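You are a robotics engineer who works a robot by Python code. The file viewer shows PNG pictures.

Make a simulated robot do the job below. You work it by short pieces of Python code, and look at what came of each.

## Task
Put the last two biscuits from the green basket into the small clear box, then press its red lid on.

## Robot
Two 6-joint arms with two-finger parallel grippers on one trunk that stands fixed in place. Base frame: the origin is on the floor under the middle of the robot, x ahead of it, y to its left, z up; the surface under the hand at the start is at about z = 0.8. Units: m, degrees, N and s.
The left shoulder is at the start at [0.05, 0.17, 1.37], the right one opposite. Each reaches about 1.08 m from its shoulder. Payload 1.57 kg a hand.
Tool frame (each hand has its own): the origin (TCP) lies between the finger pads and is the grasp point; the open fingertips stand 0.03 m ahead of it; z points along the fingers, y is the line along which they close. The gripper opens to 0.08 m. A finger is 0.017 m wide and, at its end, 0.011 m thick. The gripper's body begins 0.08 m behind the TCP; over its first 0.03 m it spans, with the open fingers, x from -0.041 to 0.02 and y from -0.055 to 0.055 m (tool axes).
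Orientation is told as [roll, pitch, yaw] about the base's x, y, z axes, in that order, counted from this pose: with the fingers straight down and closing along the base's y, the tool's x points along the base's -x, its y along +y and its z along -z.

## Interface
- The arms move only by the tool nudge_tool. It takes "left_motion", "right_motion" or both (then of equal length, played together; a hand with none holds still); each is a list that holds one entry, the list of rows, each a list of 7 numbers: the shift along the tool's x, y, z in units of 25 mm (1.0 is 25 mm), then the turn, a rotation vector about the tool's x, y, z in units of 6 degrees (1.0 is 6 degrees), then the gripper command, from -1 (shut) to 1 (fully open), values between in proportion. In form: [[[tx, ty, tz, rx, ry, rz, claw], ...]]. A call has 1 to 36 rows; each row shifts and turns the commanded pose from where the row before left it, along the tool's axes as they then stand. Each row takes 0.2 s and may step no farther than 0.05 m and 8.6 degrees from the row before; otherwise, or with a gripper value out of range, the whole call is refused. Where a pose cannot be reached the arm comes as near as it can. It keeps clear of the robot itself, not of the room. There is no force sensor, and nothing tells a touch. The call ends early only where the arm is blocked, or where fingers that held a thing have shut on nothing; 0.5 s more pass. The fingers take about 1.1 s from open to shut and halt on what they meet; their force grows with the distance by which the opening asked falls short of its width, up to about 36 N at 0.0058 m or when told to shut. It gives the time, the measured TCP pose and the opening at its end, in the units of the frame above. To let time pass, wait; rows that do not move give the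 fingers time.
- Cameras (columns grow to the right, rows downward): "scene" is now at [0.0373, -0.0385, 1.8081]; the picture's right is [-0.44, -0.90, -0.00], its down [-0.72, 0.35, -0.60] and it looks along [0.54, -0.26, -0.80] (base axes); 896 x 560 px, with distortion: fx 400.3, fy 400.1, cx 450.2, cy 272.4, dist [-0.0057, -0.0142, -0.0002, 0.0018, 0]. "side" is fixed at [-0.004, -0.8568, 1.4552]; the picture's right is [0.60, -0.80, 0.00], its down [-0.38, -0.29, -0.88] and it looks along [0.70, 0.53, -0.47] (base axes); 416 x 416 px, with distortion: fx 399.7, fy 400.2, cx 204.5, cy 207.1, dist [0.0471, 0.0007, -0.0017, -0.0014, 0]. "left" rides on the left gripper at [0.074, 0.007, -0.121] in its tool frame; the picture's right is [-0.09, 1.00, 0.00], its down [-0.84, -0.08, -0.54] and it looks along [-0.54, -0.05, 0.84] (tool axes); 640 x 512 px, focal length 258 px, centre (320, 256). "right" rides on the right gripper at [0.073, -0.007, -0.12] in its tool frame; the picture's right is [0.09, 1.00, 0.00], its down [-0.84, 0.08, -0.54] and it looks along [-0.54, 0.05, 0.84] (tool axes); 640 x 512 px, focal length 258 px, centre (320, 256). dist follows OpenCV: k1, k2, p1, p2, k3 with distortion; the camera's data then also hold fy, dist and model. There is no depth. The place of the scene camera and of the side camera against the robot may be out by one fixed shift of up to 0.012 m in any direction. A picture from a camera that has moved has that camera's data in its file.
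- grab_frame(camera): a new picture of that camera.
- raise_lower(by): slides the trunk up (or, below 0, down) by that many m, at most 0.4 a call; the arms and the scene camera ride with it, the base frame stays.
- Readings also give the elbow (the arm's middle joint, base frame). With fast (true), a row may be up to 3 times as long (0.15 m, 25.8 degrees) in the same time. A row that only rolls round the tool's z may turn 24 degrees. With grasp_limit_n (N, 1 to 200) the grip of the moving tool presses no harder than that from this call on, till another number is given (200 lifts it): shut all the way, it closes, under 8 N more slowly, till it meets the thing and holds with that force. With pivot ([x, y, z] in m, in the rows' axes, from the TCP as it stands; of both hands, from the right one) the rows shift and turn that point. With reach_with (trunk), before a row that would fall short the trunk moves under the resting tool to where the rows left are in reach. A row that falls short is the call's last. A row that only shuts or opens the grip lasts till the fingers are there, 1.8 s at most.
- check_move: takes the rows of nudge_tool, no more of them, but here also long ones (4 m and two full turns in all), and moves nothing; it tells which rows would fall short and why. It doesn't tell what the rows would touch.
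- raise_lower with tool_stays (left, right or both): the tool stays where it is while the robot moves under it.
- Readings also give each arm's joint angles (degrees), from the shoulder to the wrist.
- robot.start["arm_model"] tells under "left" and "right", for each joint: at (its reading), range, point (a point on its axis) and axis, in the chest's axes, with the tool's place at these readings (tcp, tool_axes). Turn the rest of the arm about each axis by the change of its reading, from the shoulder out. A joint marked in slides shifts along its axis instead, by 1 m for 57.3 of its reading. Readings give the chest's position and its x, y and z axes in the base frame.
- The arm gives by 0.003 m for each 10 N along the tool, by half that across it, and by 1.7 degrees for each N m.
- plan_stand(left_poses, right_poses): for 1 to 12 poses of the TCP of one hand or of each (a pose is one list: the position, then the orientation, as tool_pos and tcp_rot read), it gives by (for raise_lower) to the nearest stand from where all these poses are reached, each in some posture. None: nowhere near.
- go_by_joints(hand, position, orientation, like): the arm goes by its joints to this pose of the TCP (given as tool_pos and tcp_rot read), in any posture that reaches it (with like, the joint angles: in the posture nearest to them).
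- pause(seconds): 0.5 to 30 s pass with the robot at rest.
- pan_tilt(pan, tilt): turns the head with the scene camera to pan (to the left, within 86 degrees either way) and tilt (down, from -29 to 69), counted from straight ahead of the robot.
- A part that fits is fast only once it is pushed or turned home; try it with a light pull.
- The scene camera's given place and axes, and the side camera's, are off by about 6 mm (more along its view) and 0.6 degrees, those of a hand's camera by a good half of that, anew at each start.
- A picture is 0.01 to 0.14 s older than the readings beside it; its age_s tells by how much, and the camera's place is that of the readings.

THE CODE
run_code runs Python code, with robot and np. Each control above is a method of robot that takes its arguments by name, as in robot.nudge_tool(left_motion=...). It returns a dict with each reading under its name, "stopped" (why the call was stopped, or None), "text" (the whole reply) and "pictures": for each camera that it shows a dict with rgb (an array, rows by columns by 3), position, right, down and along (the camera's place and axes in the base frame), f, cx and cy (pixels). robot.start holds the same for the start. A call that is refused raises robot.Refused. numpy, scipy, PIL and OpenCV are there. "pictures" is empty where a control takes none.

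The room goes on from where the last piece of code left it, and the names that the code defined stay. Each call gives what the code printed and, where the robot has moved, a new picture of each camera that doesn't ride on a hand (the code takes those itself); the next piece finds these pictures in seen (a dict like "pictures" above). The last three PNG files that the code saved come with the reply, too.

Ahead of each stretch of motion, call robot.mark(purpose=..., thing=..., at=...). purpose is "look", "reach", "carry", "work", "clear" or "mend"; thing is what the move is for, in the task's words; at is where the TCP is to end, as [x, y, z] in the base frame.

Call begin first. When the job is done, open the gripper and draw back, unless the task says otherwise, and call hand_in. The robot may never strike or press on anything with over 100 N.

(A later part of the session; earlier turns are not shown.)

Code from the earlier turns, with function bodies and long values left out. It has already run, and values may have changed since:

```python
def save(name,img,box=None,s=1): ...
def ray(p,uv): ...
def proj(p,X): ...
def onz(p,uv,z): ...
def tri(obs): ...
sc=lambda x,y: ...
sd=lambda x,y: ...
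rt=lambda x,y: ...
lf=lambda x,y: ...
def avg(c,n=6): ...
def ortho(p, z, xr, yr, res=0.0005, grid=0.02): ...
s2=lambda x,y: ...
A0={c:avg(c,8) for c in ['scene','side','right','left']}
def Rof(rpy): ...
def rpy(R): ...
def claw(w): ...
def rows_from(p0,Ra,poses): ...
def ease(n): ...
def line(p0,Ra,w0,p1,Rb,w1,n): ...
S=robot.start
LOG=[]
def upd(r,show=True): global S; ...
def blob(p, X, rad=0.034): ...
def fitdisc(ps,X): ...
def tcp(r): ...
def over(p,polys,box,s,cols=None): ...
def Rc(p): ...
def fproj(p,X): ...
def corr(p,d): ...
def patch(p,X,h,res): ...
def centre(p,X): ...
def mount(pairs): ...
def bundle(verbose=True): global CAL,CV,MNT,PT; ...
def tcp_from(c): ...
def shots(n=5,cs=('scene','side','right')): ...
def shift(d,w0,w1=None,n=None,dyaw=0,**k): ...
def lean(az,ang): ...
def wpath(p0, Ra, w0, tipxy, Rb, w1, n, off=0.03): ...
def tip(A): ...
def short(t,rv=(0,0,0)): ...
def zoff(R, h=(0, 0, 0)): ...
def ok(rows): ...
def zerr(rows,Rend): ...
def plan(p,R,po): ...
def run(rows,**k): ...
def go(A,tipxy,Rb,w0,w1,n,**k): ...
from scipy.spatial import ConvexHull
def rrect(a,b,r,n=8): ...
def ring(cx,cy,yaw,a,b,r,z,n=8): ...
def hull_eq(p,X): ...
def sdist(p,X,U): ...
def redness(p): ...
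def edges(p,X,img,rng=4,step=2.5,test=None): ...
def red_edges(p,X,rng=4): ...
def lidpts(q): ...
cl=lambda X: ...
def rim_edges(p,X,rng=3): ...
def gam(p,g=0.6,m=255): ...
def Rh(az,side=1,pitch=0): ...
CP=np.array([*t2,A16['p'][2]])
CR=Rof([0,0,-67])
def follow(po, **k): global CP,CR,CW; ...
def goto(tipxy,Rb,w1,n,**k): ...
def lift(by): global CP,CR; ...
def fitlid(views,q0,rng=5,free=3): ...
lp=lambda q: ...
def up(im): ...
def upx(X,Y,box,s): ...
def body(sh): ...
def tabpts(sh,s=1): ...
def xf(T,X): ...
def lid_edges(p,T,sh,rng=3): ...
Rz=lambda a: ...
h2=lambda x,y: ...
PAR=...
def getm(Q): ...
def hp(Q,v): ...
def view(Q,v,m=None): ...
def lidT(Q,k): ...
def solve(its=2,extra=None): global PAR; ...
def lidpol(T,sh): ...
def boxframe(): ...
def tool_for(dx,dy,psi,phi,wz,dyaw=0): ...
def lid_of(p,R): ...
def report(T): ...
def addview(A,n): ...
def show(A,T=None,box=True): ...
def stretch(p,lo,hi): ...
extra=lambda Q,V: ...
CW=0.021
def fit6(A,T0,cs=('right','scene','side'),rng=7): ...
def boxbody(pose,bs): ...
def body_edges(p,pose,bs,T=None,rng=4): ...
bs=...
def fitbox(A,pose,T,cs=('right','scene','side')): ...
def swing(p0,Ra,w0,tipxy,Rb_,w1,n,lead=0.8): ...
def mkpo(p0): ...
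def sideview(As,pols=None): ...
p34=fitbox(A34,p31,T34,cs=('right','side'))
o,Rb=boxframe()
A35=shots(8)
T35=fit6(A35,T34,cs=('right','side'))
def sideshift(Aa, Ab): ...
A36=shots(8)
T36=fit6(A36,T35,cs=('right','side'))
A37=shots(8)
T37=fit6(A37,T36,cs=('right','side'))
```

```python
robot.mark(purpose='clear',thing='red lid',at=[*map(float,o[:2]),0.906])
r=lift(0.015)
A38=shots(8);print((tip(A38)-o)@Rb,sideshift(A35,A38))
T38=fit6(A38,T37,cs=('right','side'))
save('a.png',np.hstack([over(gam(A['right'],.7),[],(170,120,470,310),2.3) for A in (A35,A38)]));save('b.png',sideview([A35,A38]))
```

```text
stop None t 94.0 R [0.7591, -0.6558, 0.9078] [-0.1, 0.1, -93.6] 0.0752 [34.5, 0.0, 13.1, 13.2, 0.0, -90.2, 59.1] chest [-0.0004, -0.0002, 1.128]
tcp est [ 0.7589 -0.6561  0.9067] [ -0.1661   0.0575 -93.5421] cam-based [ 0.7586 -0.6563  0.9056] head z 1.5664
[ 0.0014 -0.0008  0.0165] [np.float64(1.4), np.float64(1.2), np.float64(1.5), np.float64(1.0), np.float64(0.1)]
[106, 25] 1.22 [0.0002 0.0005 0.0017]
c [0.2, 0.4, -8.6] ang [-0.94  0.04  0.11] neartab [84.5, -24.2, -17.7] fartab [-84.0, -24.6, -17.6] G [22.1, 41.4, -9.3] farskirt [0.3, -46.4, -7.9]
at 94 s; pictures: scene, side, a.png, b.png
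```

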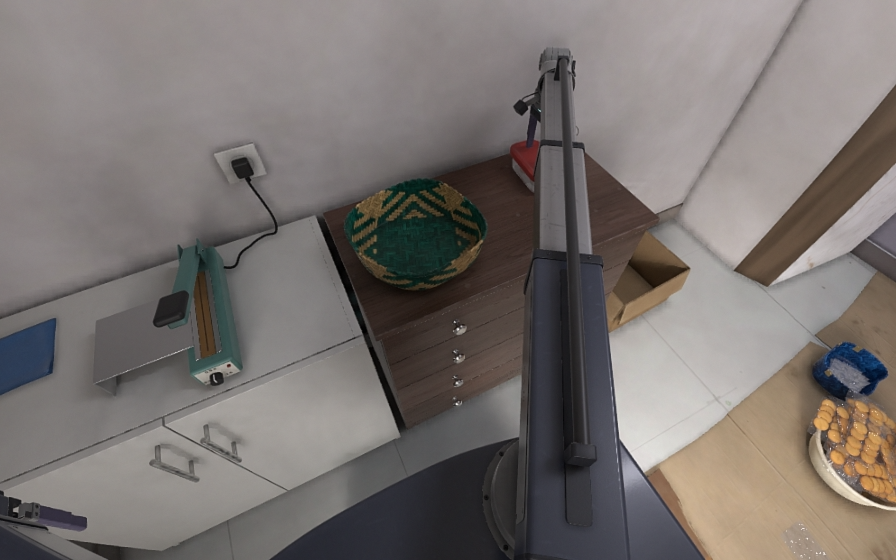

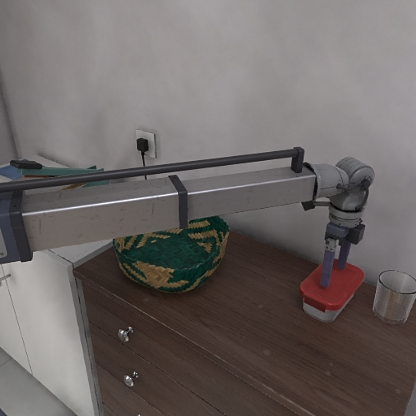

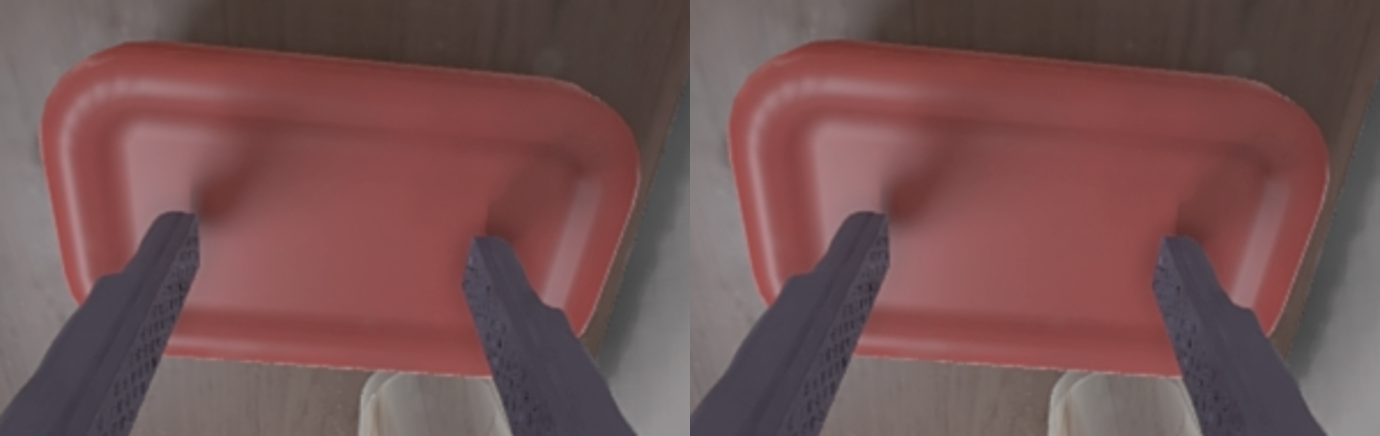

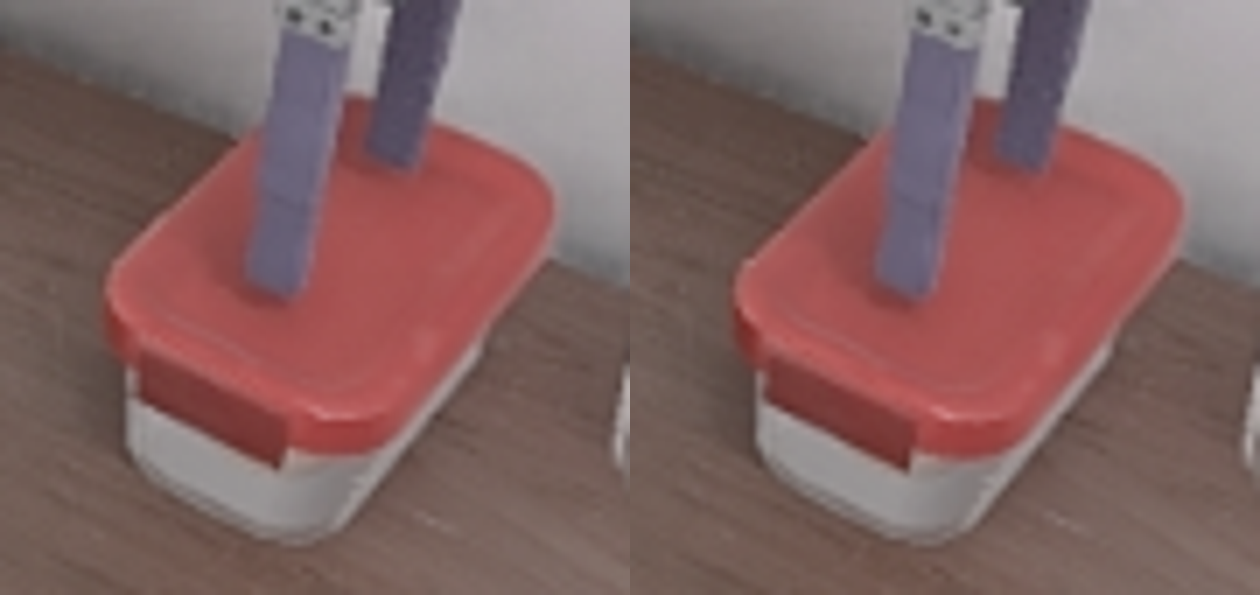

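```python
az=np.degrees(p34[2]);Rdown=Rof([0,0,az-90]);E=np.array([0,-0.0375,0.03])
def hook(xb,alpha,wz):
    R=lean(az,alpha)@Rdown;p=o+Rb@[xb,0.0004,0]-R@E;p[2]=wz+.22*R[2,2];return p,R,0.074
wz=(CP-.22*CR[:,2])[2]
p,R,_=hook(0.092,45,wz)
po=wpath(CP,CR,CW,(p+.03*R[:,2])[:2],R,CW,11)
hl=ConvexHull(xf(T37,body(PAR['sh']))).equations;zo=A38['p'][2]-CP[2];cs=[]
for q,Q,w in po:
    F=np.array([q+[0,0,zo]+Q@np.array([sx*.0085,sy*(w/2+t),.03]) for sx in(1,-1) for sy in(1,-1) for t in(0,.009)])
    cs.append((F@hl[:,:3].T+hl[:,3]).max(1).min())
print(zo,np.array(cs));assert min(cs)>0.003
robot.mark(purpose='reach',thing='red lid',at=[*map(float,o+Rb@[0.0805,0,-0.0248]-R@E)])
follow(po)
A39=shots(3,('right','scene'));e=(A39['p']+A39['R']@E-o)@Rb;print(e);assert e[0]>0.088
lift(-0.0248-e[2])
A40=shots(8);print((A40['p']+A40['R']@E-o)@Rb)
T40=fit6(A40,T37,cs=('right',))
save('a.png',up(over(gam(A40['right'],.7),[],(160,40,460,380),4)));save('b.png',sideview([A38,A40]))
```

```text
-0.0003280927916985421 [0.0083 0.0066 0.005  0.0051 0.0078 0.0138 0.0224 0.0322 0.0412 0.0475
 0.0497]
stop None t 96.7 R [0.6717, -0.6505, 0.9711] [44.6, 0.0, -93.6] 0.0752 [45.2, 0.0, 7.5, 7.6, 33.3, -58.3, 38.7] chest [-0.0006, -0.0003, 1.1281]
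tcp est [ 0.672  -0.6506  0.9711] [ 44.6331  -0.0229 -93.5777] cam-based [ 0.6723 -0.6507  0.9712] head z 1.5665
[ 0.094  -0.001   0.0633]
stop None t 98.3 R [0.6723, -0.6513, 0.8841] [44.8, 0.0, -93.6] 0.0752 [45.2, 0.0, 7.5, 7.6, 33.5, -58.3, 38.5] chest [0.0008, 0.0001, 1.0396]
tcp est [ 0.6724 -0.651   0.8832] [ 44.855    0.012  -93.5951] cam-based [ 0.6726 -0.6506  0.8824] head z 1.4783
[ 0.0933 -0.0007 -0.0247]
[113] 0.5 [ 0.  0. -0.]
c [1.1, 0.1, -8.9] ang [-0.26 -0.5  -0.14] neartab [85.4, -24.8, -17.4] fartab [-83.1, -24.4, -18.9] G [23.2, 41.0, -8.9] farskirt [1.0, -46.7, -8.7]
at 98 s; pictures: scene, side, a.png, b.png
```

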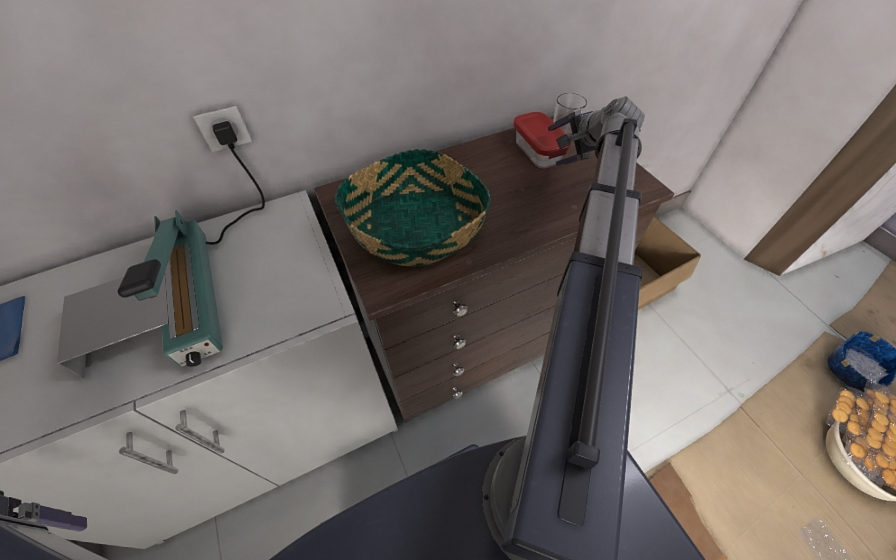

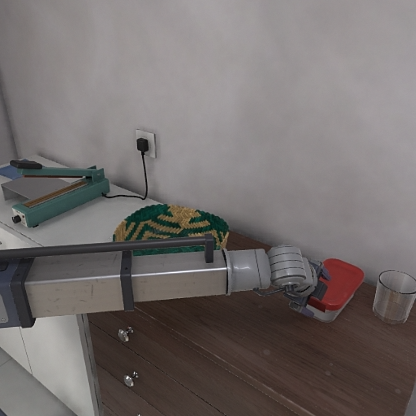

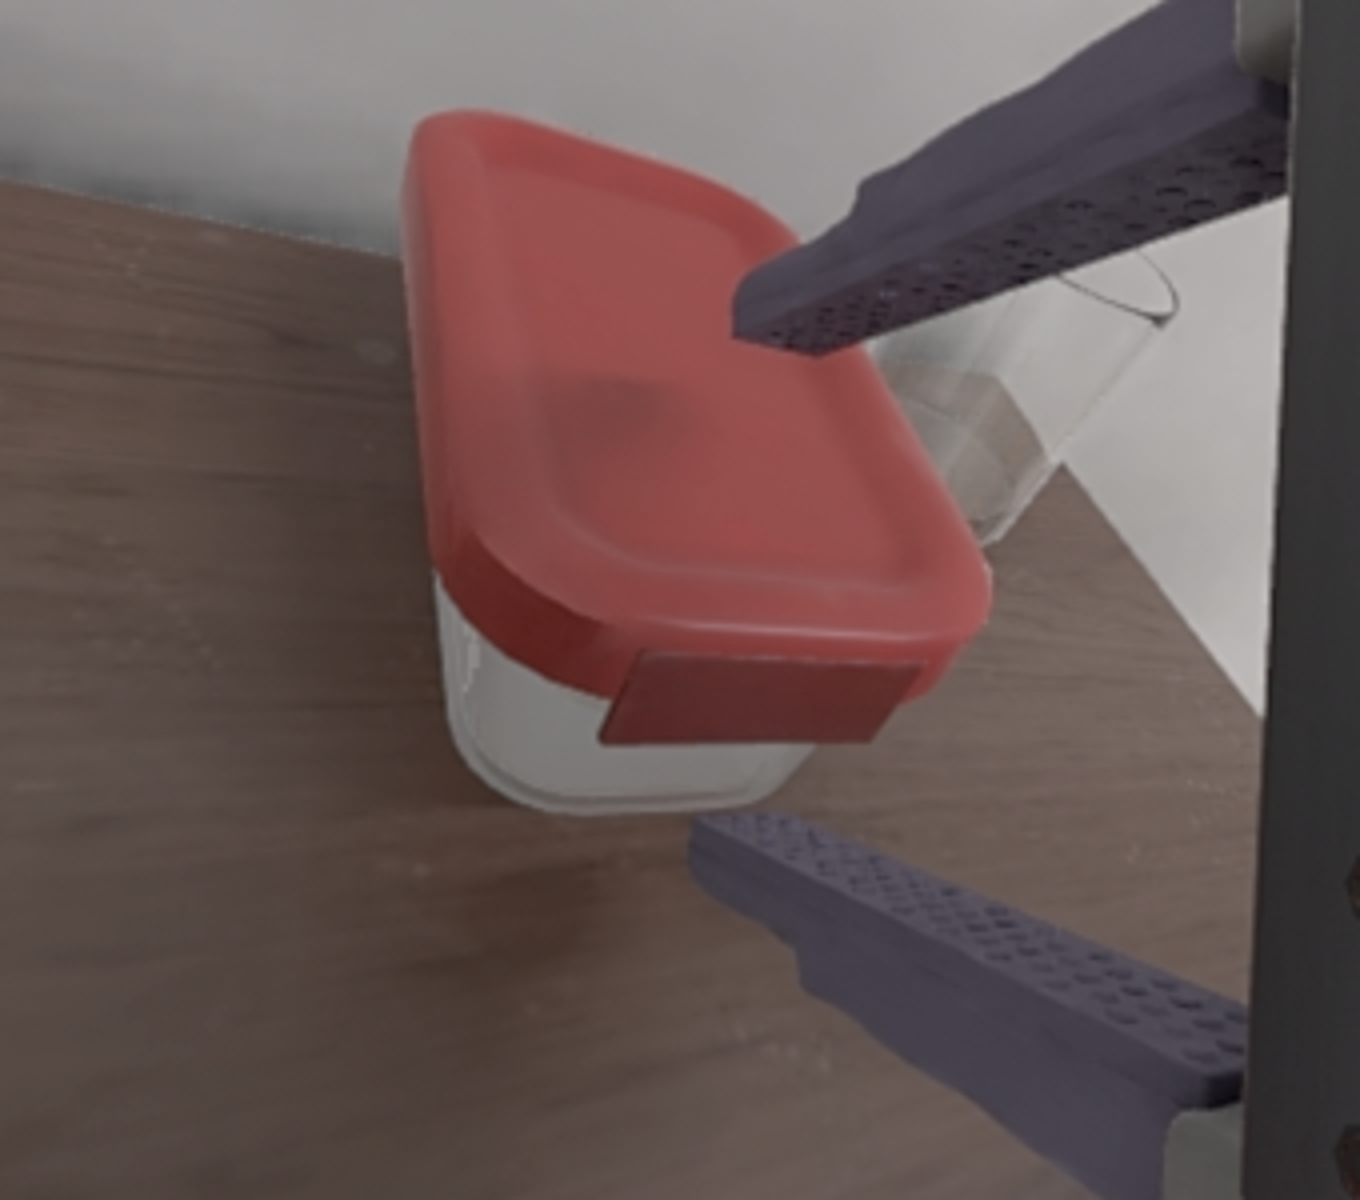

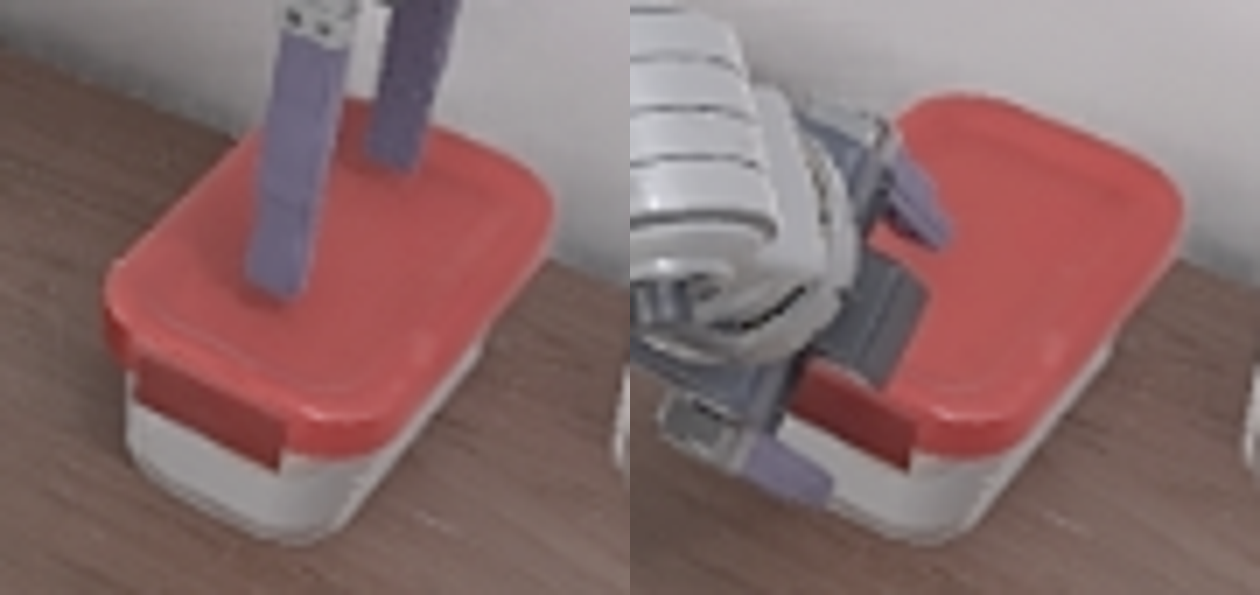

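```python
wz=(CP-.22*CR[:,2])[2]
po=[hook(x,a,wz) for x,a in [(.089,45),(.084,45),(.0803,45),(.0795,45.4),(.0792,46.3),(.0788,47.3),(.0785,48)]]
robot.mark(purpose='work',thing='red lid',at=[*map(float,po[-1][0])])
follow(po)
A41=shots(8);print((A41['p']+A41['R']@E-o)@Rb)
T41=fit6(A41,(T37[0]+[0,0,.002],T37[1]),cs=('right','side','scene'),rng=9)
bb=[cl(ring(*p34,*bs[:3],0.8035))]
save('a.png',np.hstack([up(over(gam(A['right'],.7),bb,(220,120,450,310),4)) for A in (A40,A41)]));save('b.png',sideview([A40,A41]))
save('c.png',np.hstack([over(gam(A['scene'],.7,200),[],(505,100,585,180),8) for A in (A40,A41)]))
```

```text
stop None t 100.0 R [0.6824, -0.6524, 0.8908] [47.8, 0.1, -93.6] 0.0752 [45.0, 0.0, 7.6, 7.7, 36.1, -56.4, 37.3] chest [0.0008, -0.0, 1.0395]
tcp est [ 0.6832 -0.6523  0.891 ] [ 47.7798   0.0986 -93.6138] cam-based [ 0.684  -0.6521  0.8911] head z 1.4782
[ 0.0801 -0.0001 -0.0172]
[112, 25, 34] 1.15 [ 0.0004 -0.      0.0008]
c [-1.5, 0.9, -7.7] ang [-0.74 -1.53  0.16] neartab [83.1, -23.6, -14.5] fartab [-85.3, -24.0, -19.0] G [20.4, 42.0, -7.6] farskirt [-1.3, -45.9, -7.1]
at 100 s; pictures: scene, side, a.png, b.png, c.png
```

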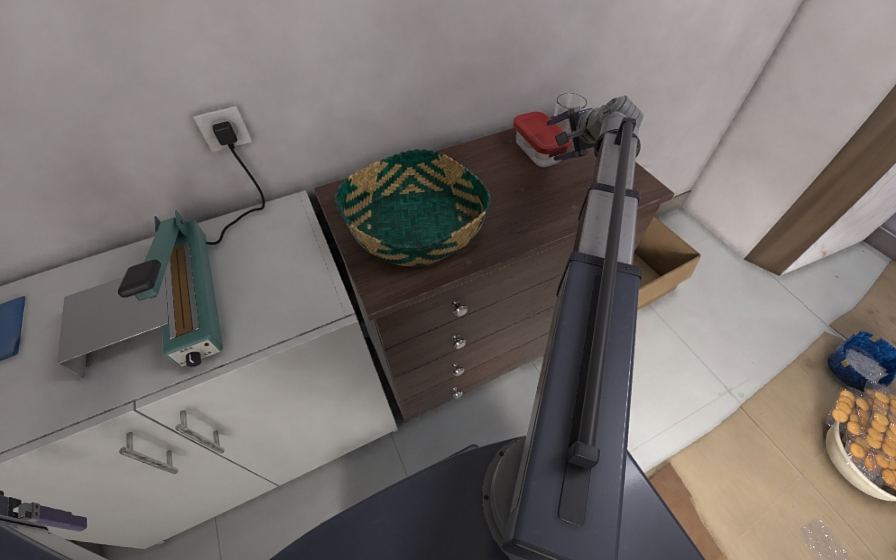

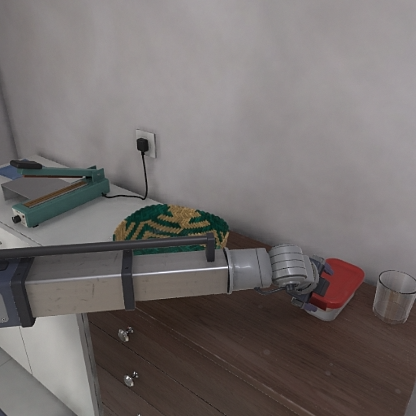

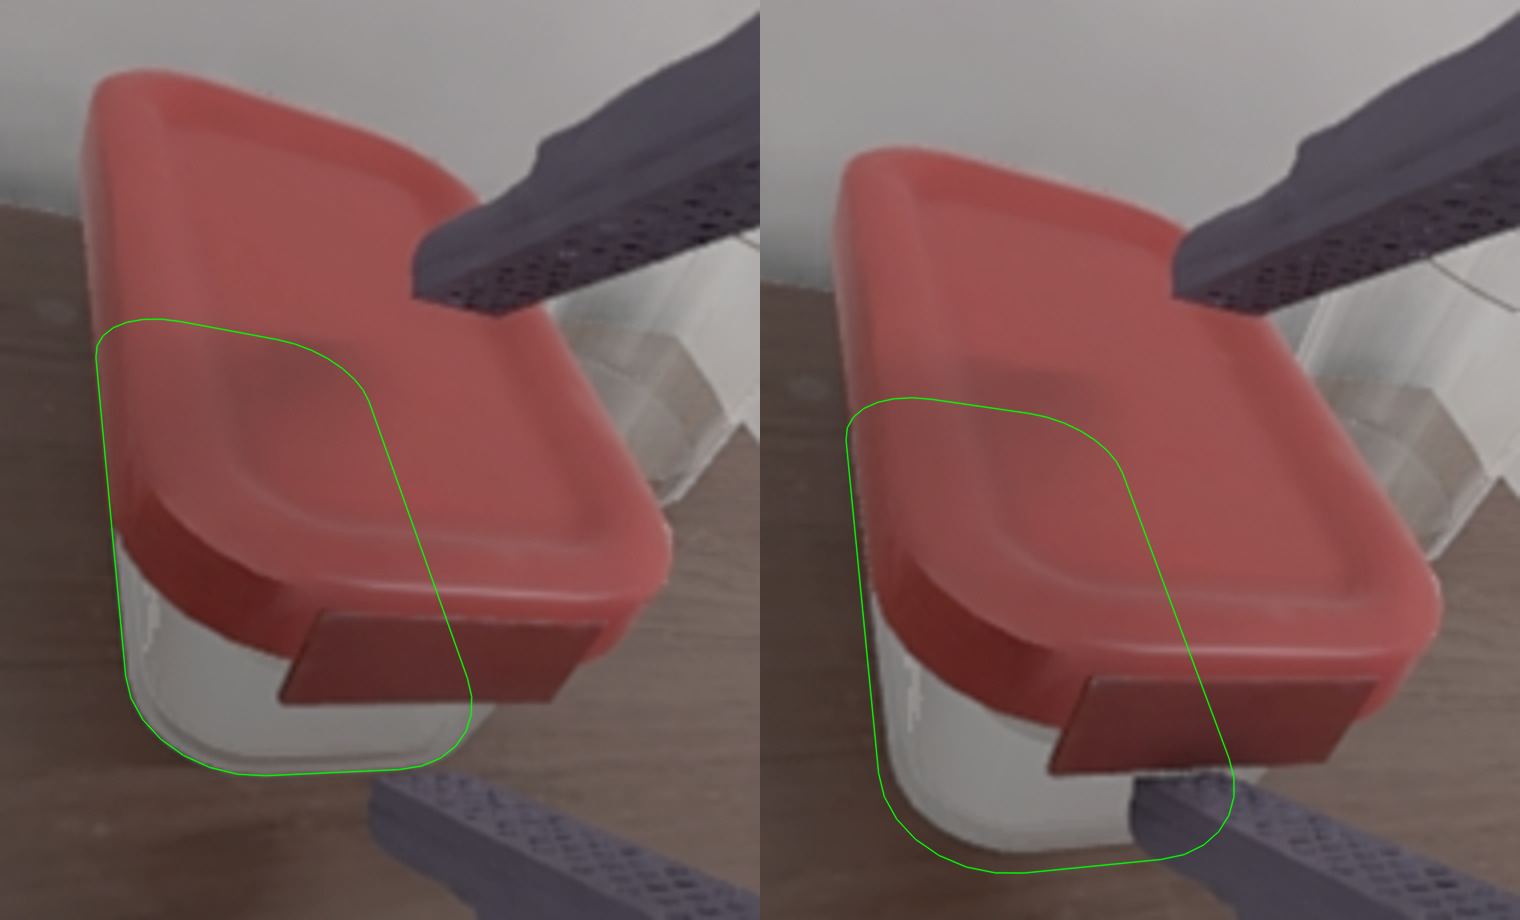

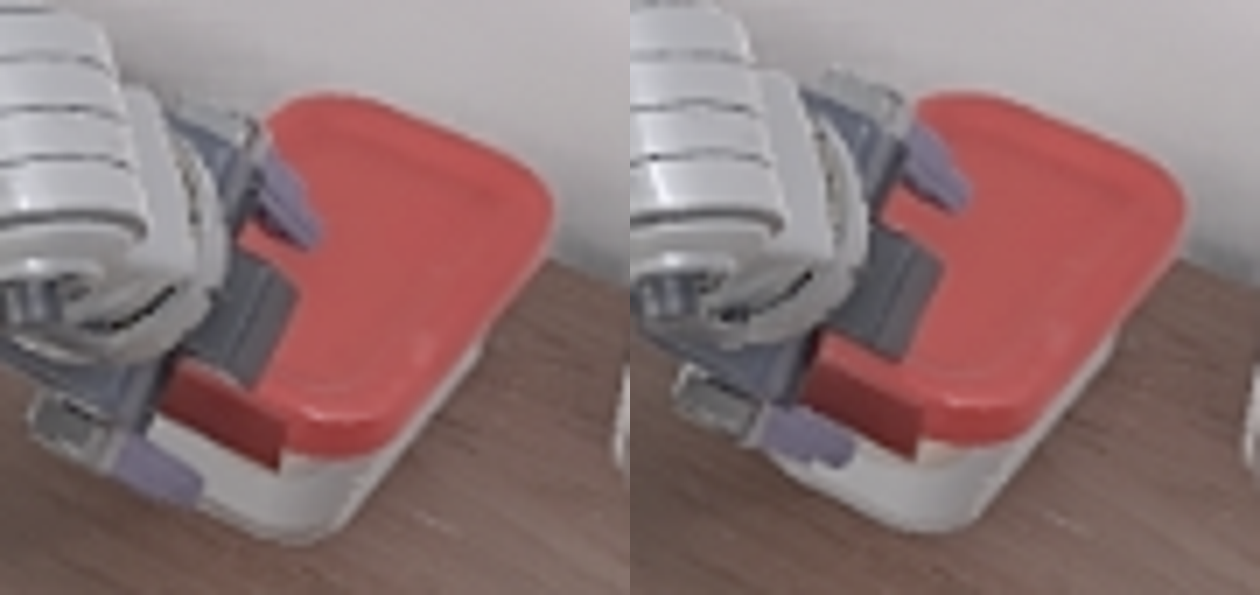

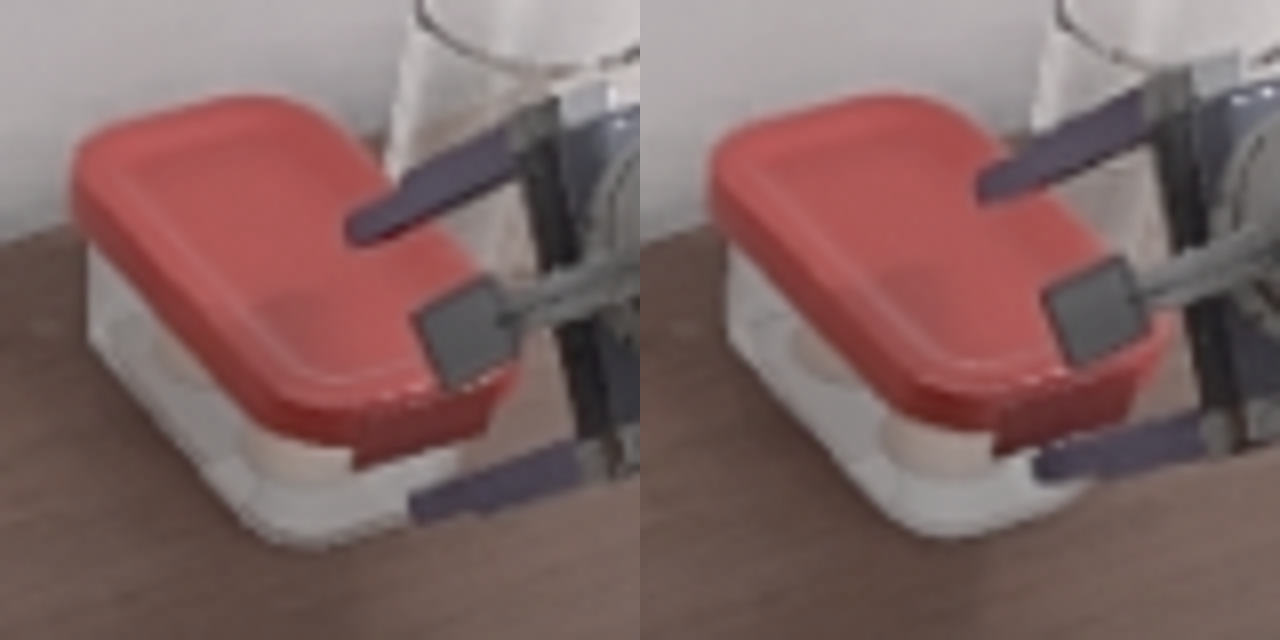

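```python
po=[hook(x,a,wz) for x,a in [(.0789,47.4),(.0797,46.3),(.0806,45.2),(.083,44.6),(.091,44.5),(.105,44.5),(.122,44.5),(.138,44.5),(.149,44.5),(.153,44.5)]]
po=[(q,Q,0.074 if i<5 else 0.08) for i,(q,Q,w) in enumerate(po)]
robot.mark(purpose='clear',thing='red lid',at=[*map(float,po[-1][0]+[0,0,0.12])])
follow(po);lift(0.12)
A42=shots(8);print(sideshift(A38,A42))
T42=fit6(A42,T37);fitbox(A42,p34,T42)
save('a.png',np.hstack([over(gam(A['side'],.8,220),[],(100,190,416,390),2.3) for A in (A0,A42)]))
save('b.png',up(over(gam(A42['right'],.7),[],(60,60,400,360),3)))
```

```text
stop None t 102.4 R [0.6114, -0.6479, 0.8815] [44.4, 0.2, -93.4] 0.0798 [48.9, 0.0, 6.3, 6.4, 35.0, -60.7, 35.2] chest [0.0007, 0.0001, 1.0395]
stop None t 104.3 R [0.6105, -0.6465, 1.0021] [44.3, 0.2, -93.6] 0.0798 [48.9, 0.0, 6.3, 6.4, 34.8, -60.7, 35.3] chest [0.0004, -0.0007, 1.1588]
tcp est [ 0.6114 -0.6463  1.002 ] [ 44.2716   0.1515 -93.5226] cam-based [ 0.6123 -0.6461  1.0019] head z 1.5984
[np.float64(-2.0), np.float64(-1.2), np.float64(-1.7), np.float64(8.0), np.float64(0.4)]
[63, 39, 39] 1.28 [-0.0007  0.0006  0.0005]
c [-1.2, 1.0, -9.2] ang [ 0.02 -0.32  0.35] neartab [83.3, -23.1, -18.1] fartab [-85.2, -24.2, -19.1] G [20.6, 42.1, -9.1] farskirt [-0.9, -45.8, -9.2]
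box [ 0.7622 -0.658 ] -3.75984560632395 rel [-2.1093  0.9335] -0.30786998292831297 [39, 28, 28] [-0.0006  0.0004 -0.0002]
at 104 s; pictures: scene, side, a.png, b.png
```

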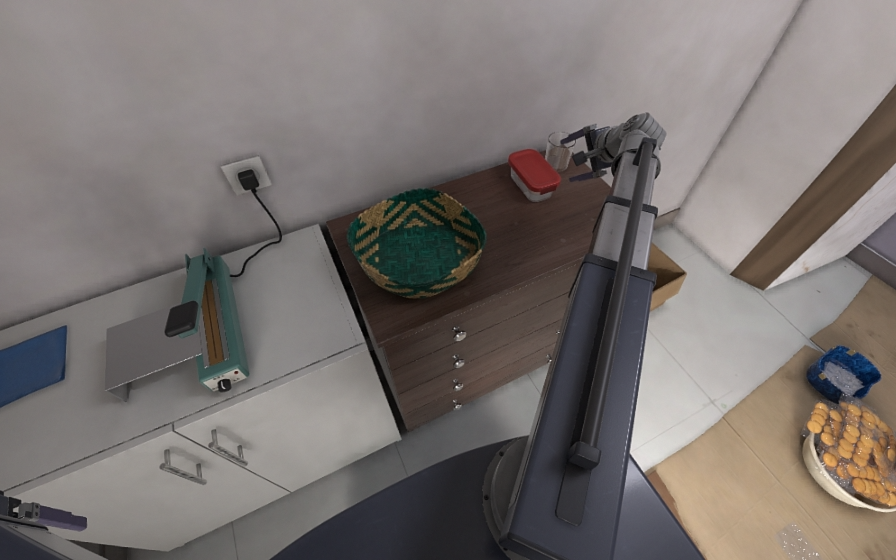

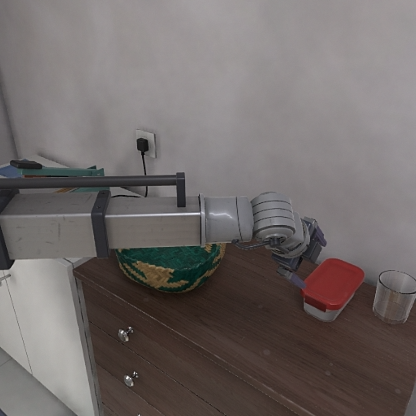

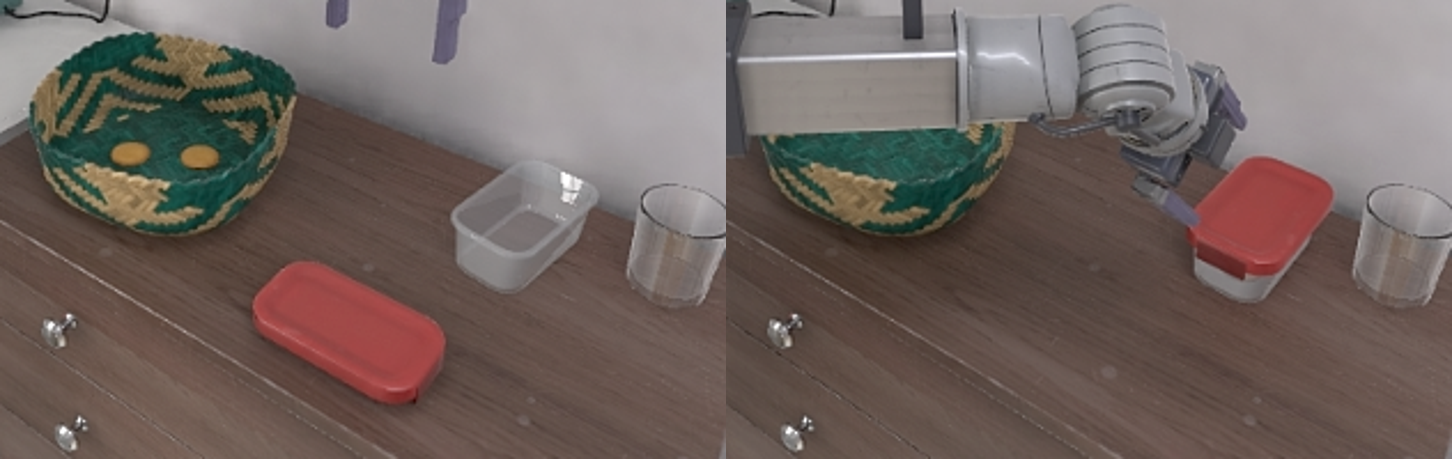

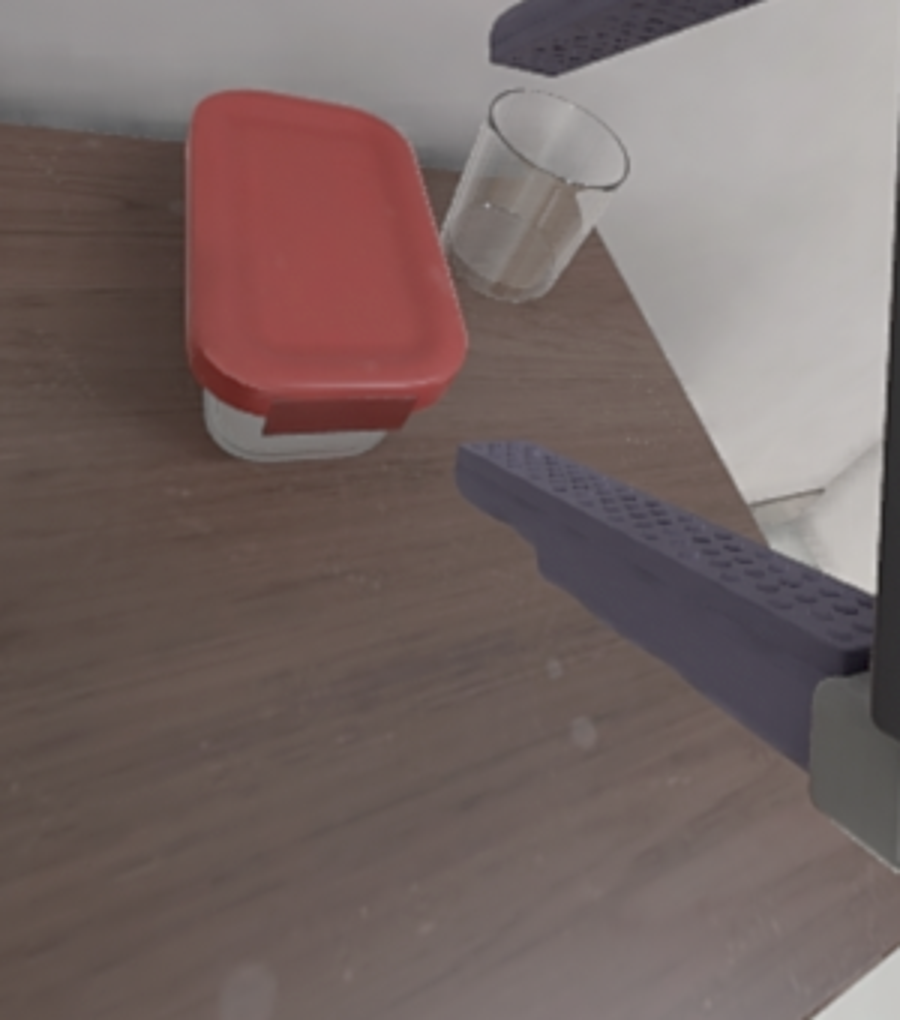

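Request:
hand_in()

```text
Handed in.
```

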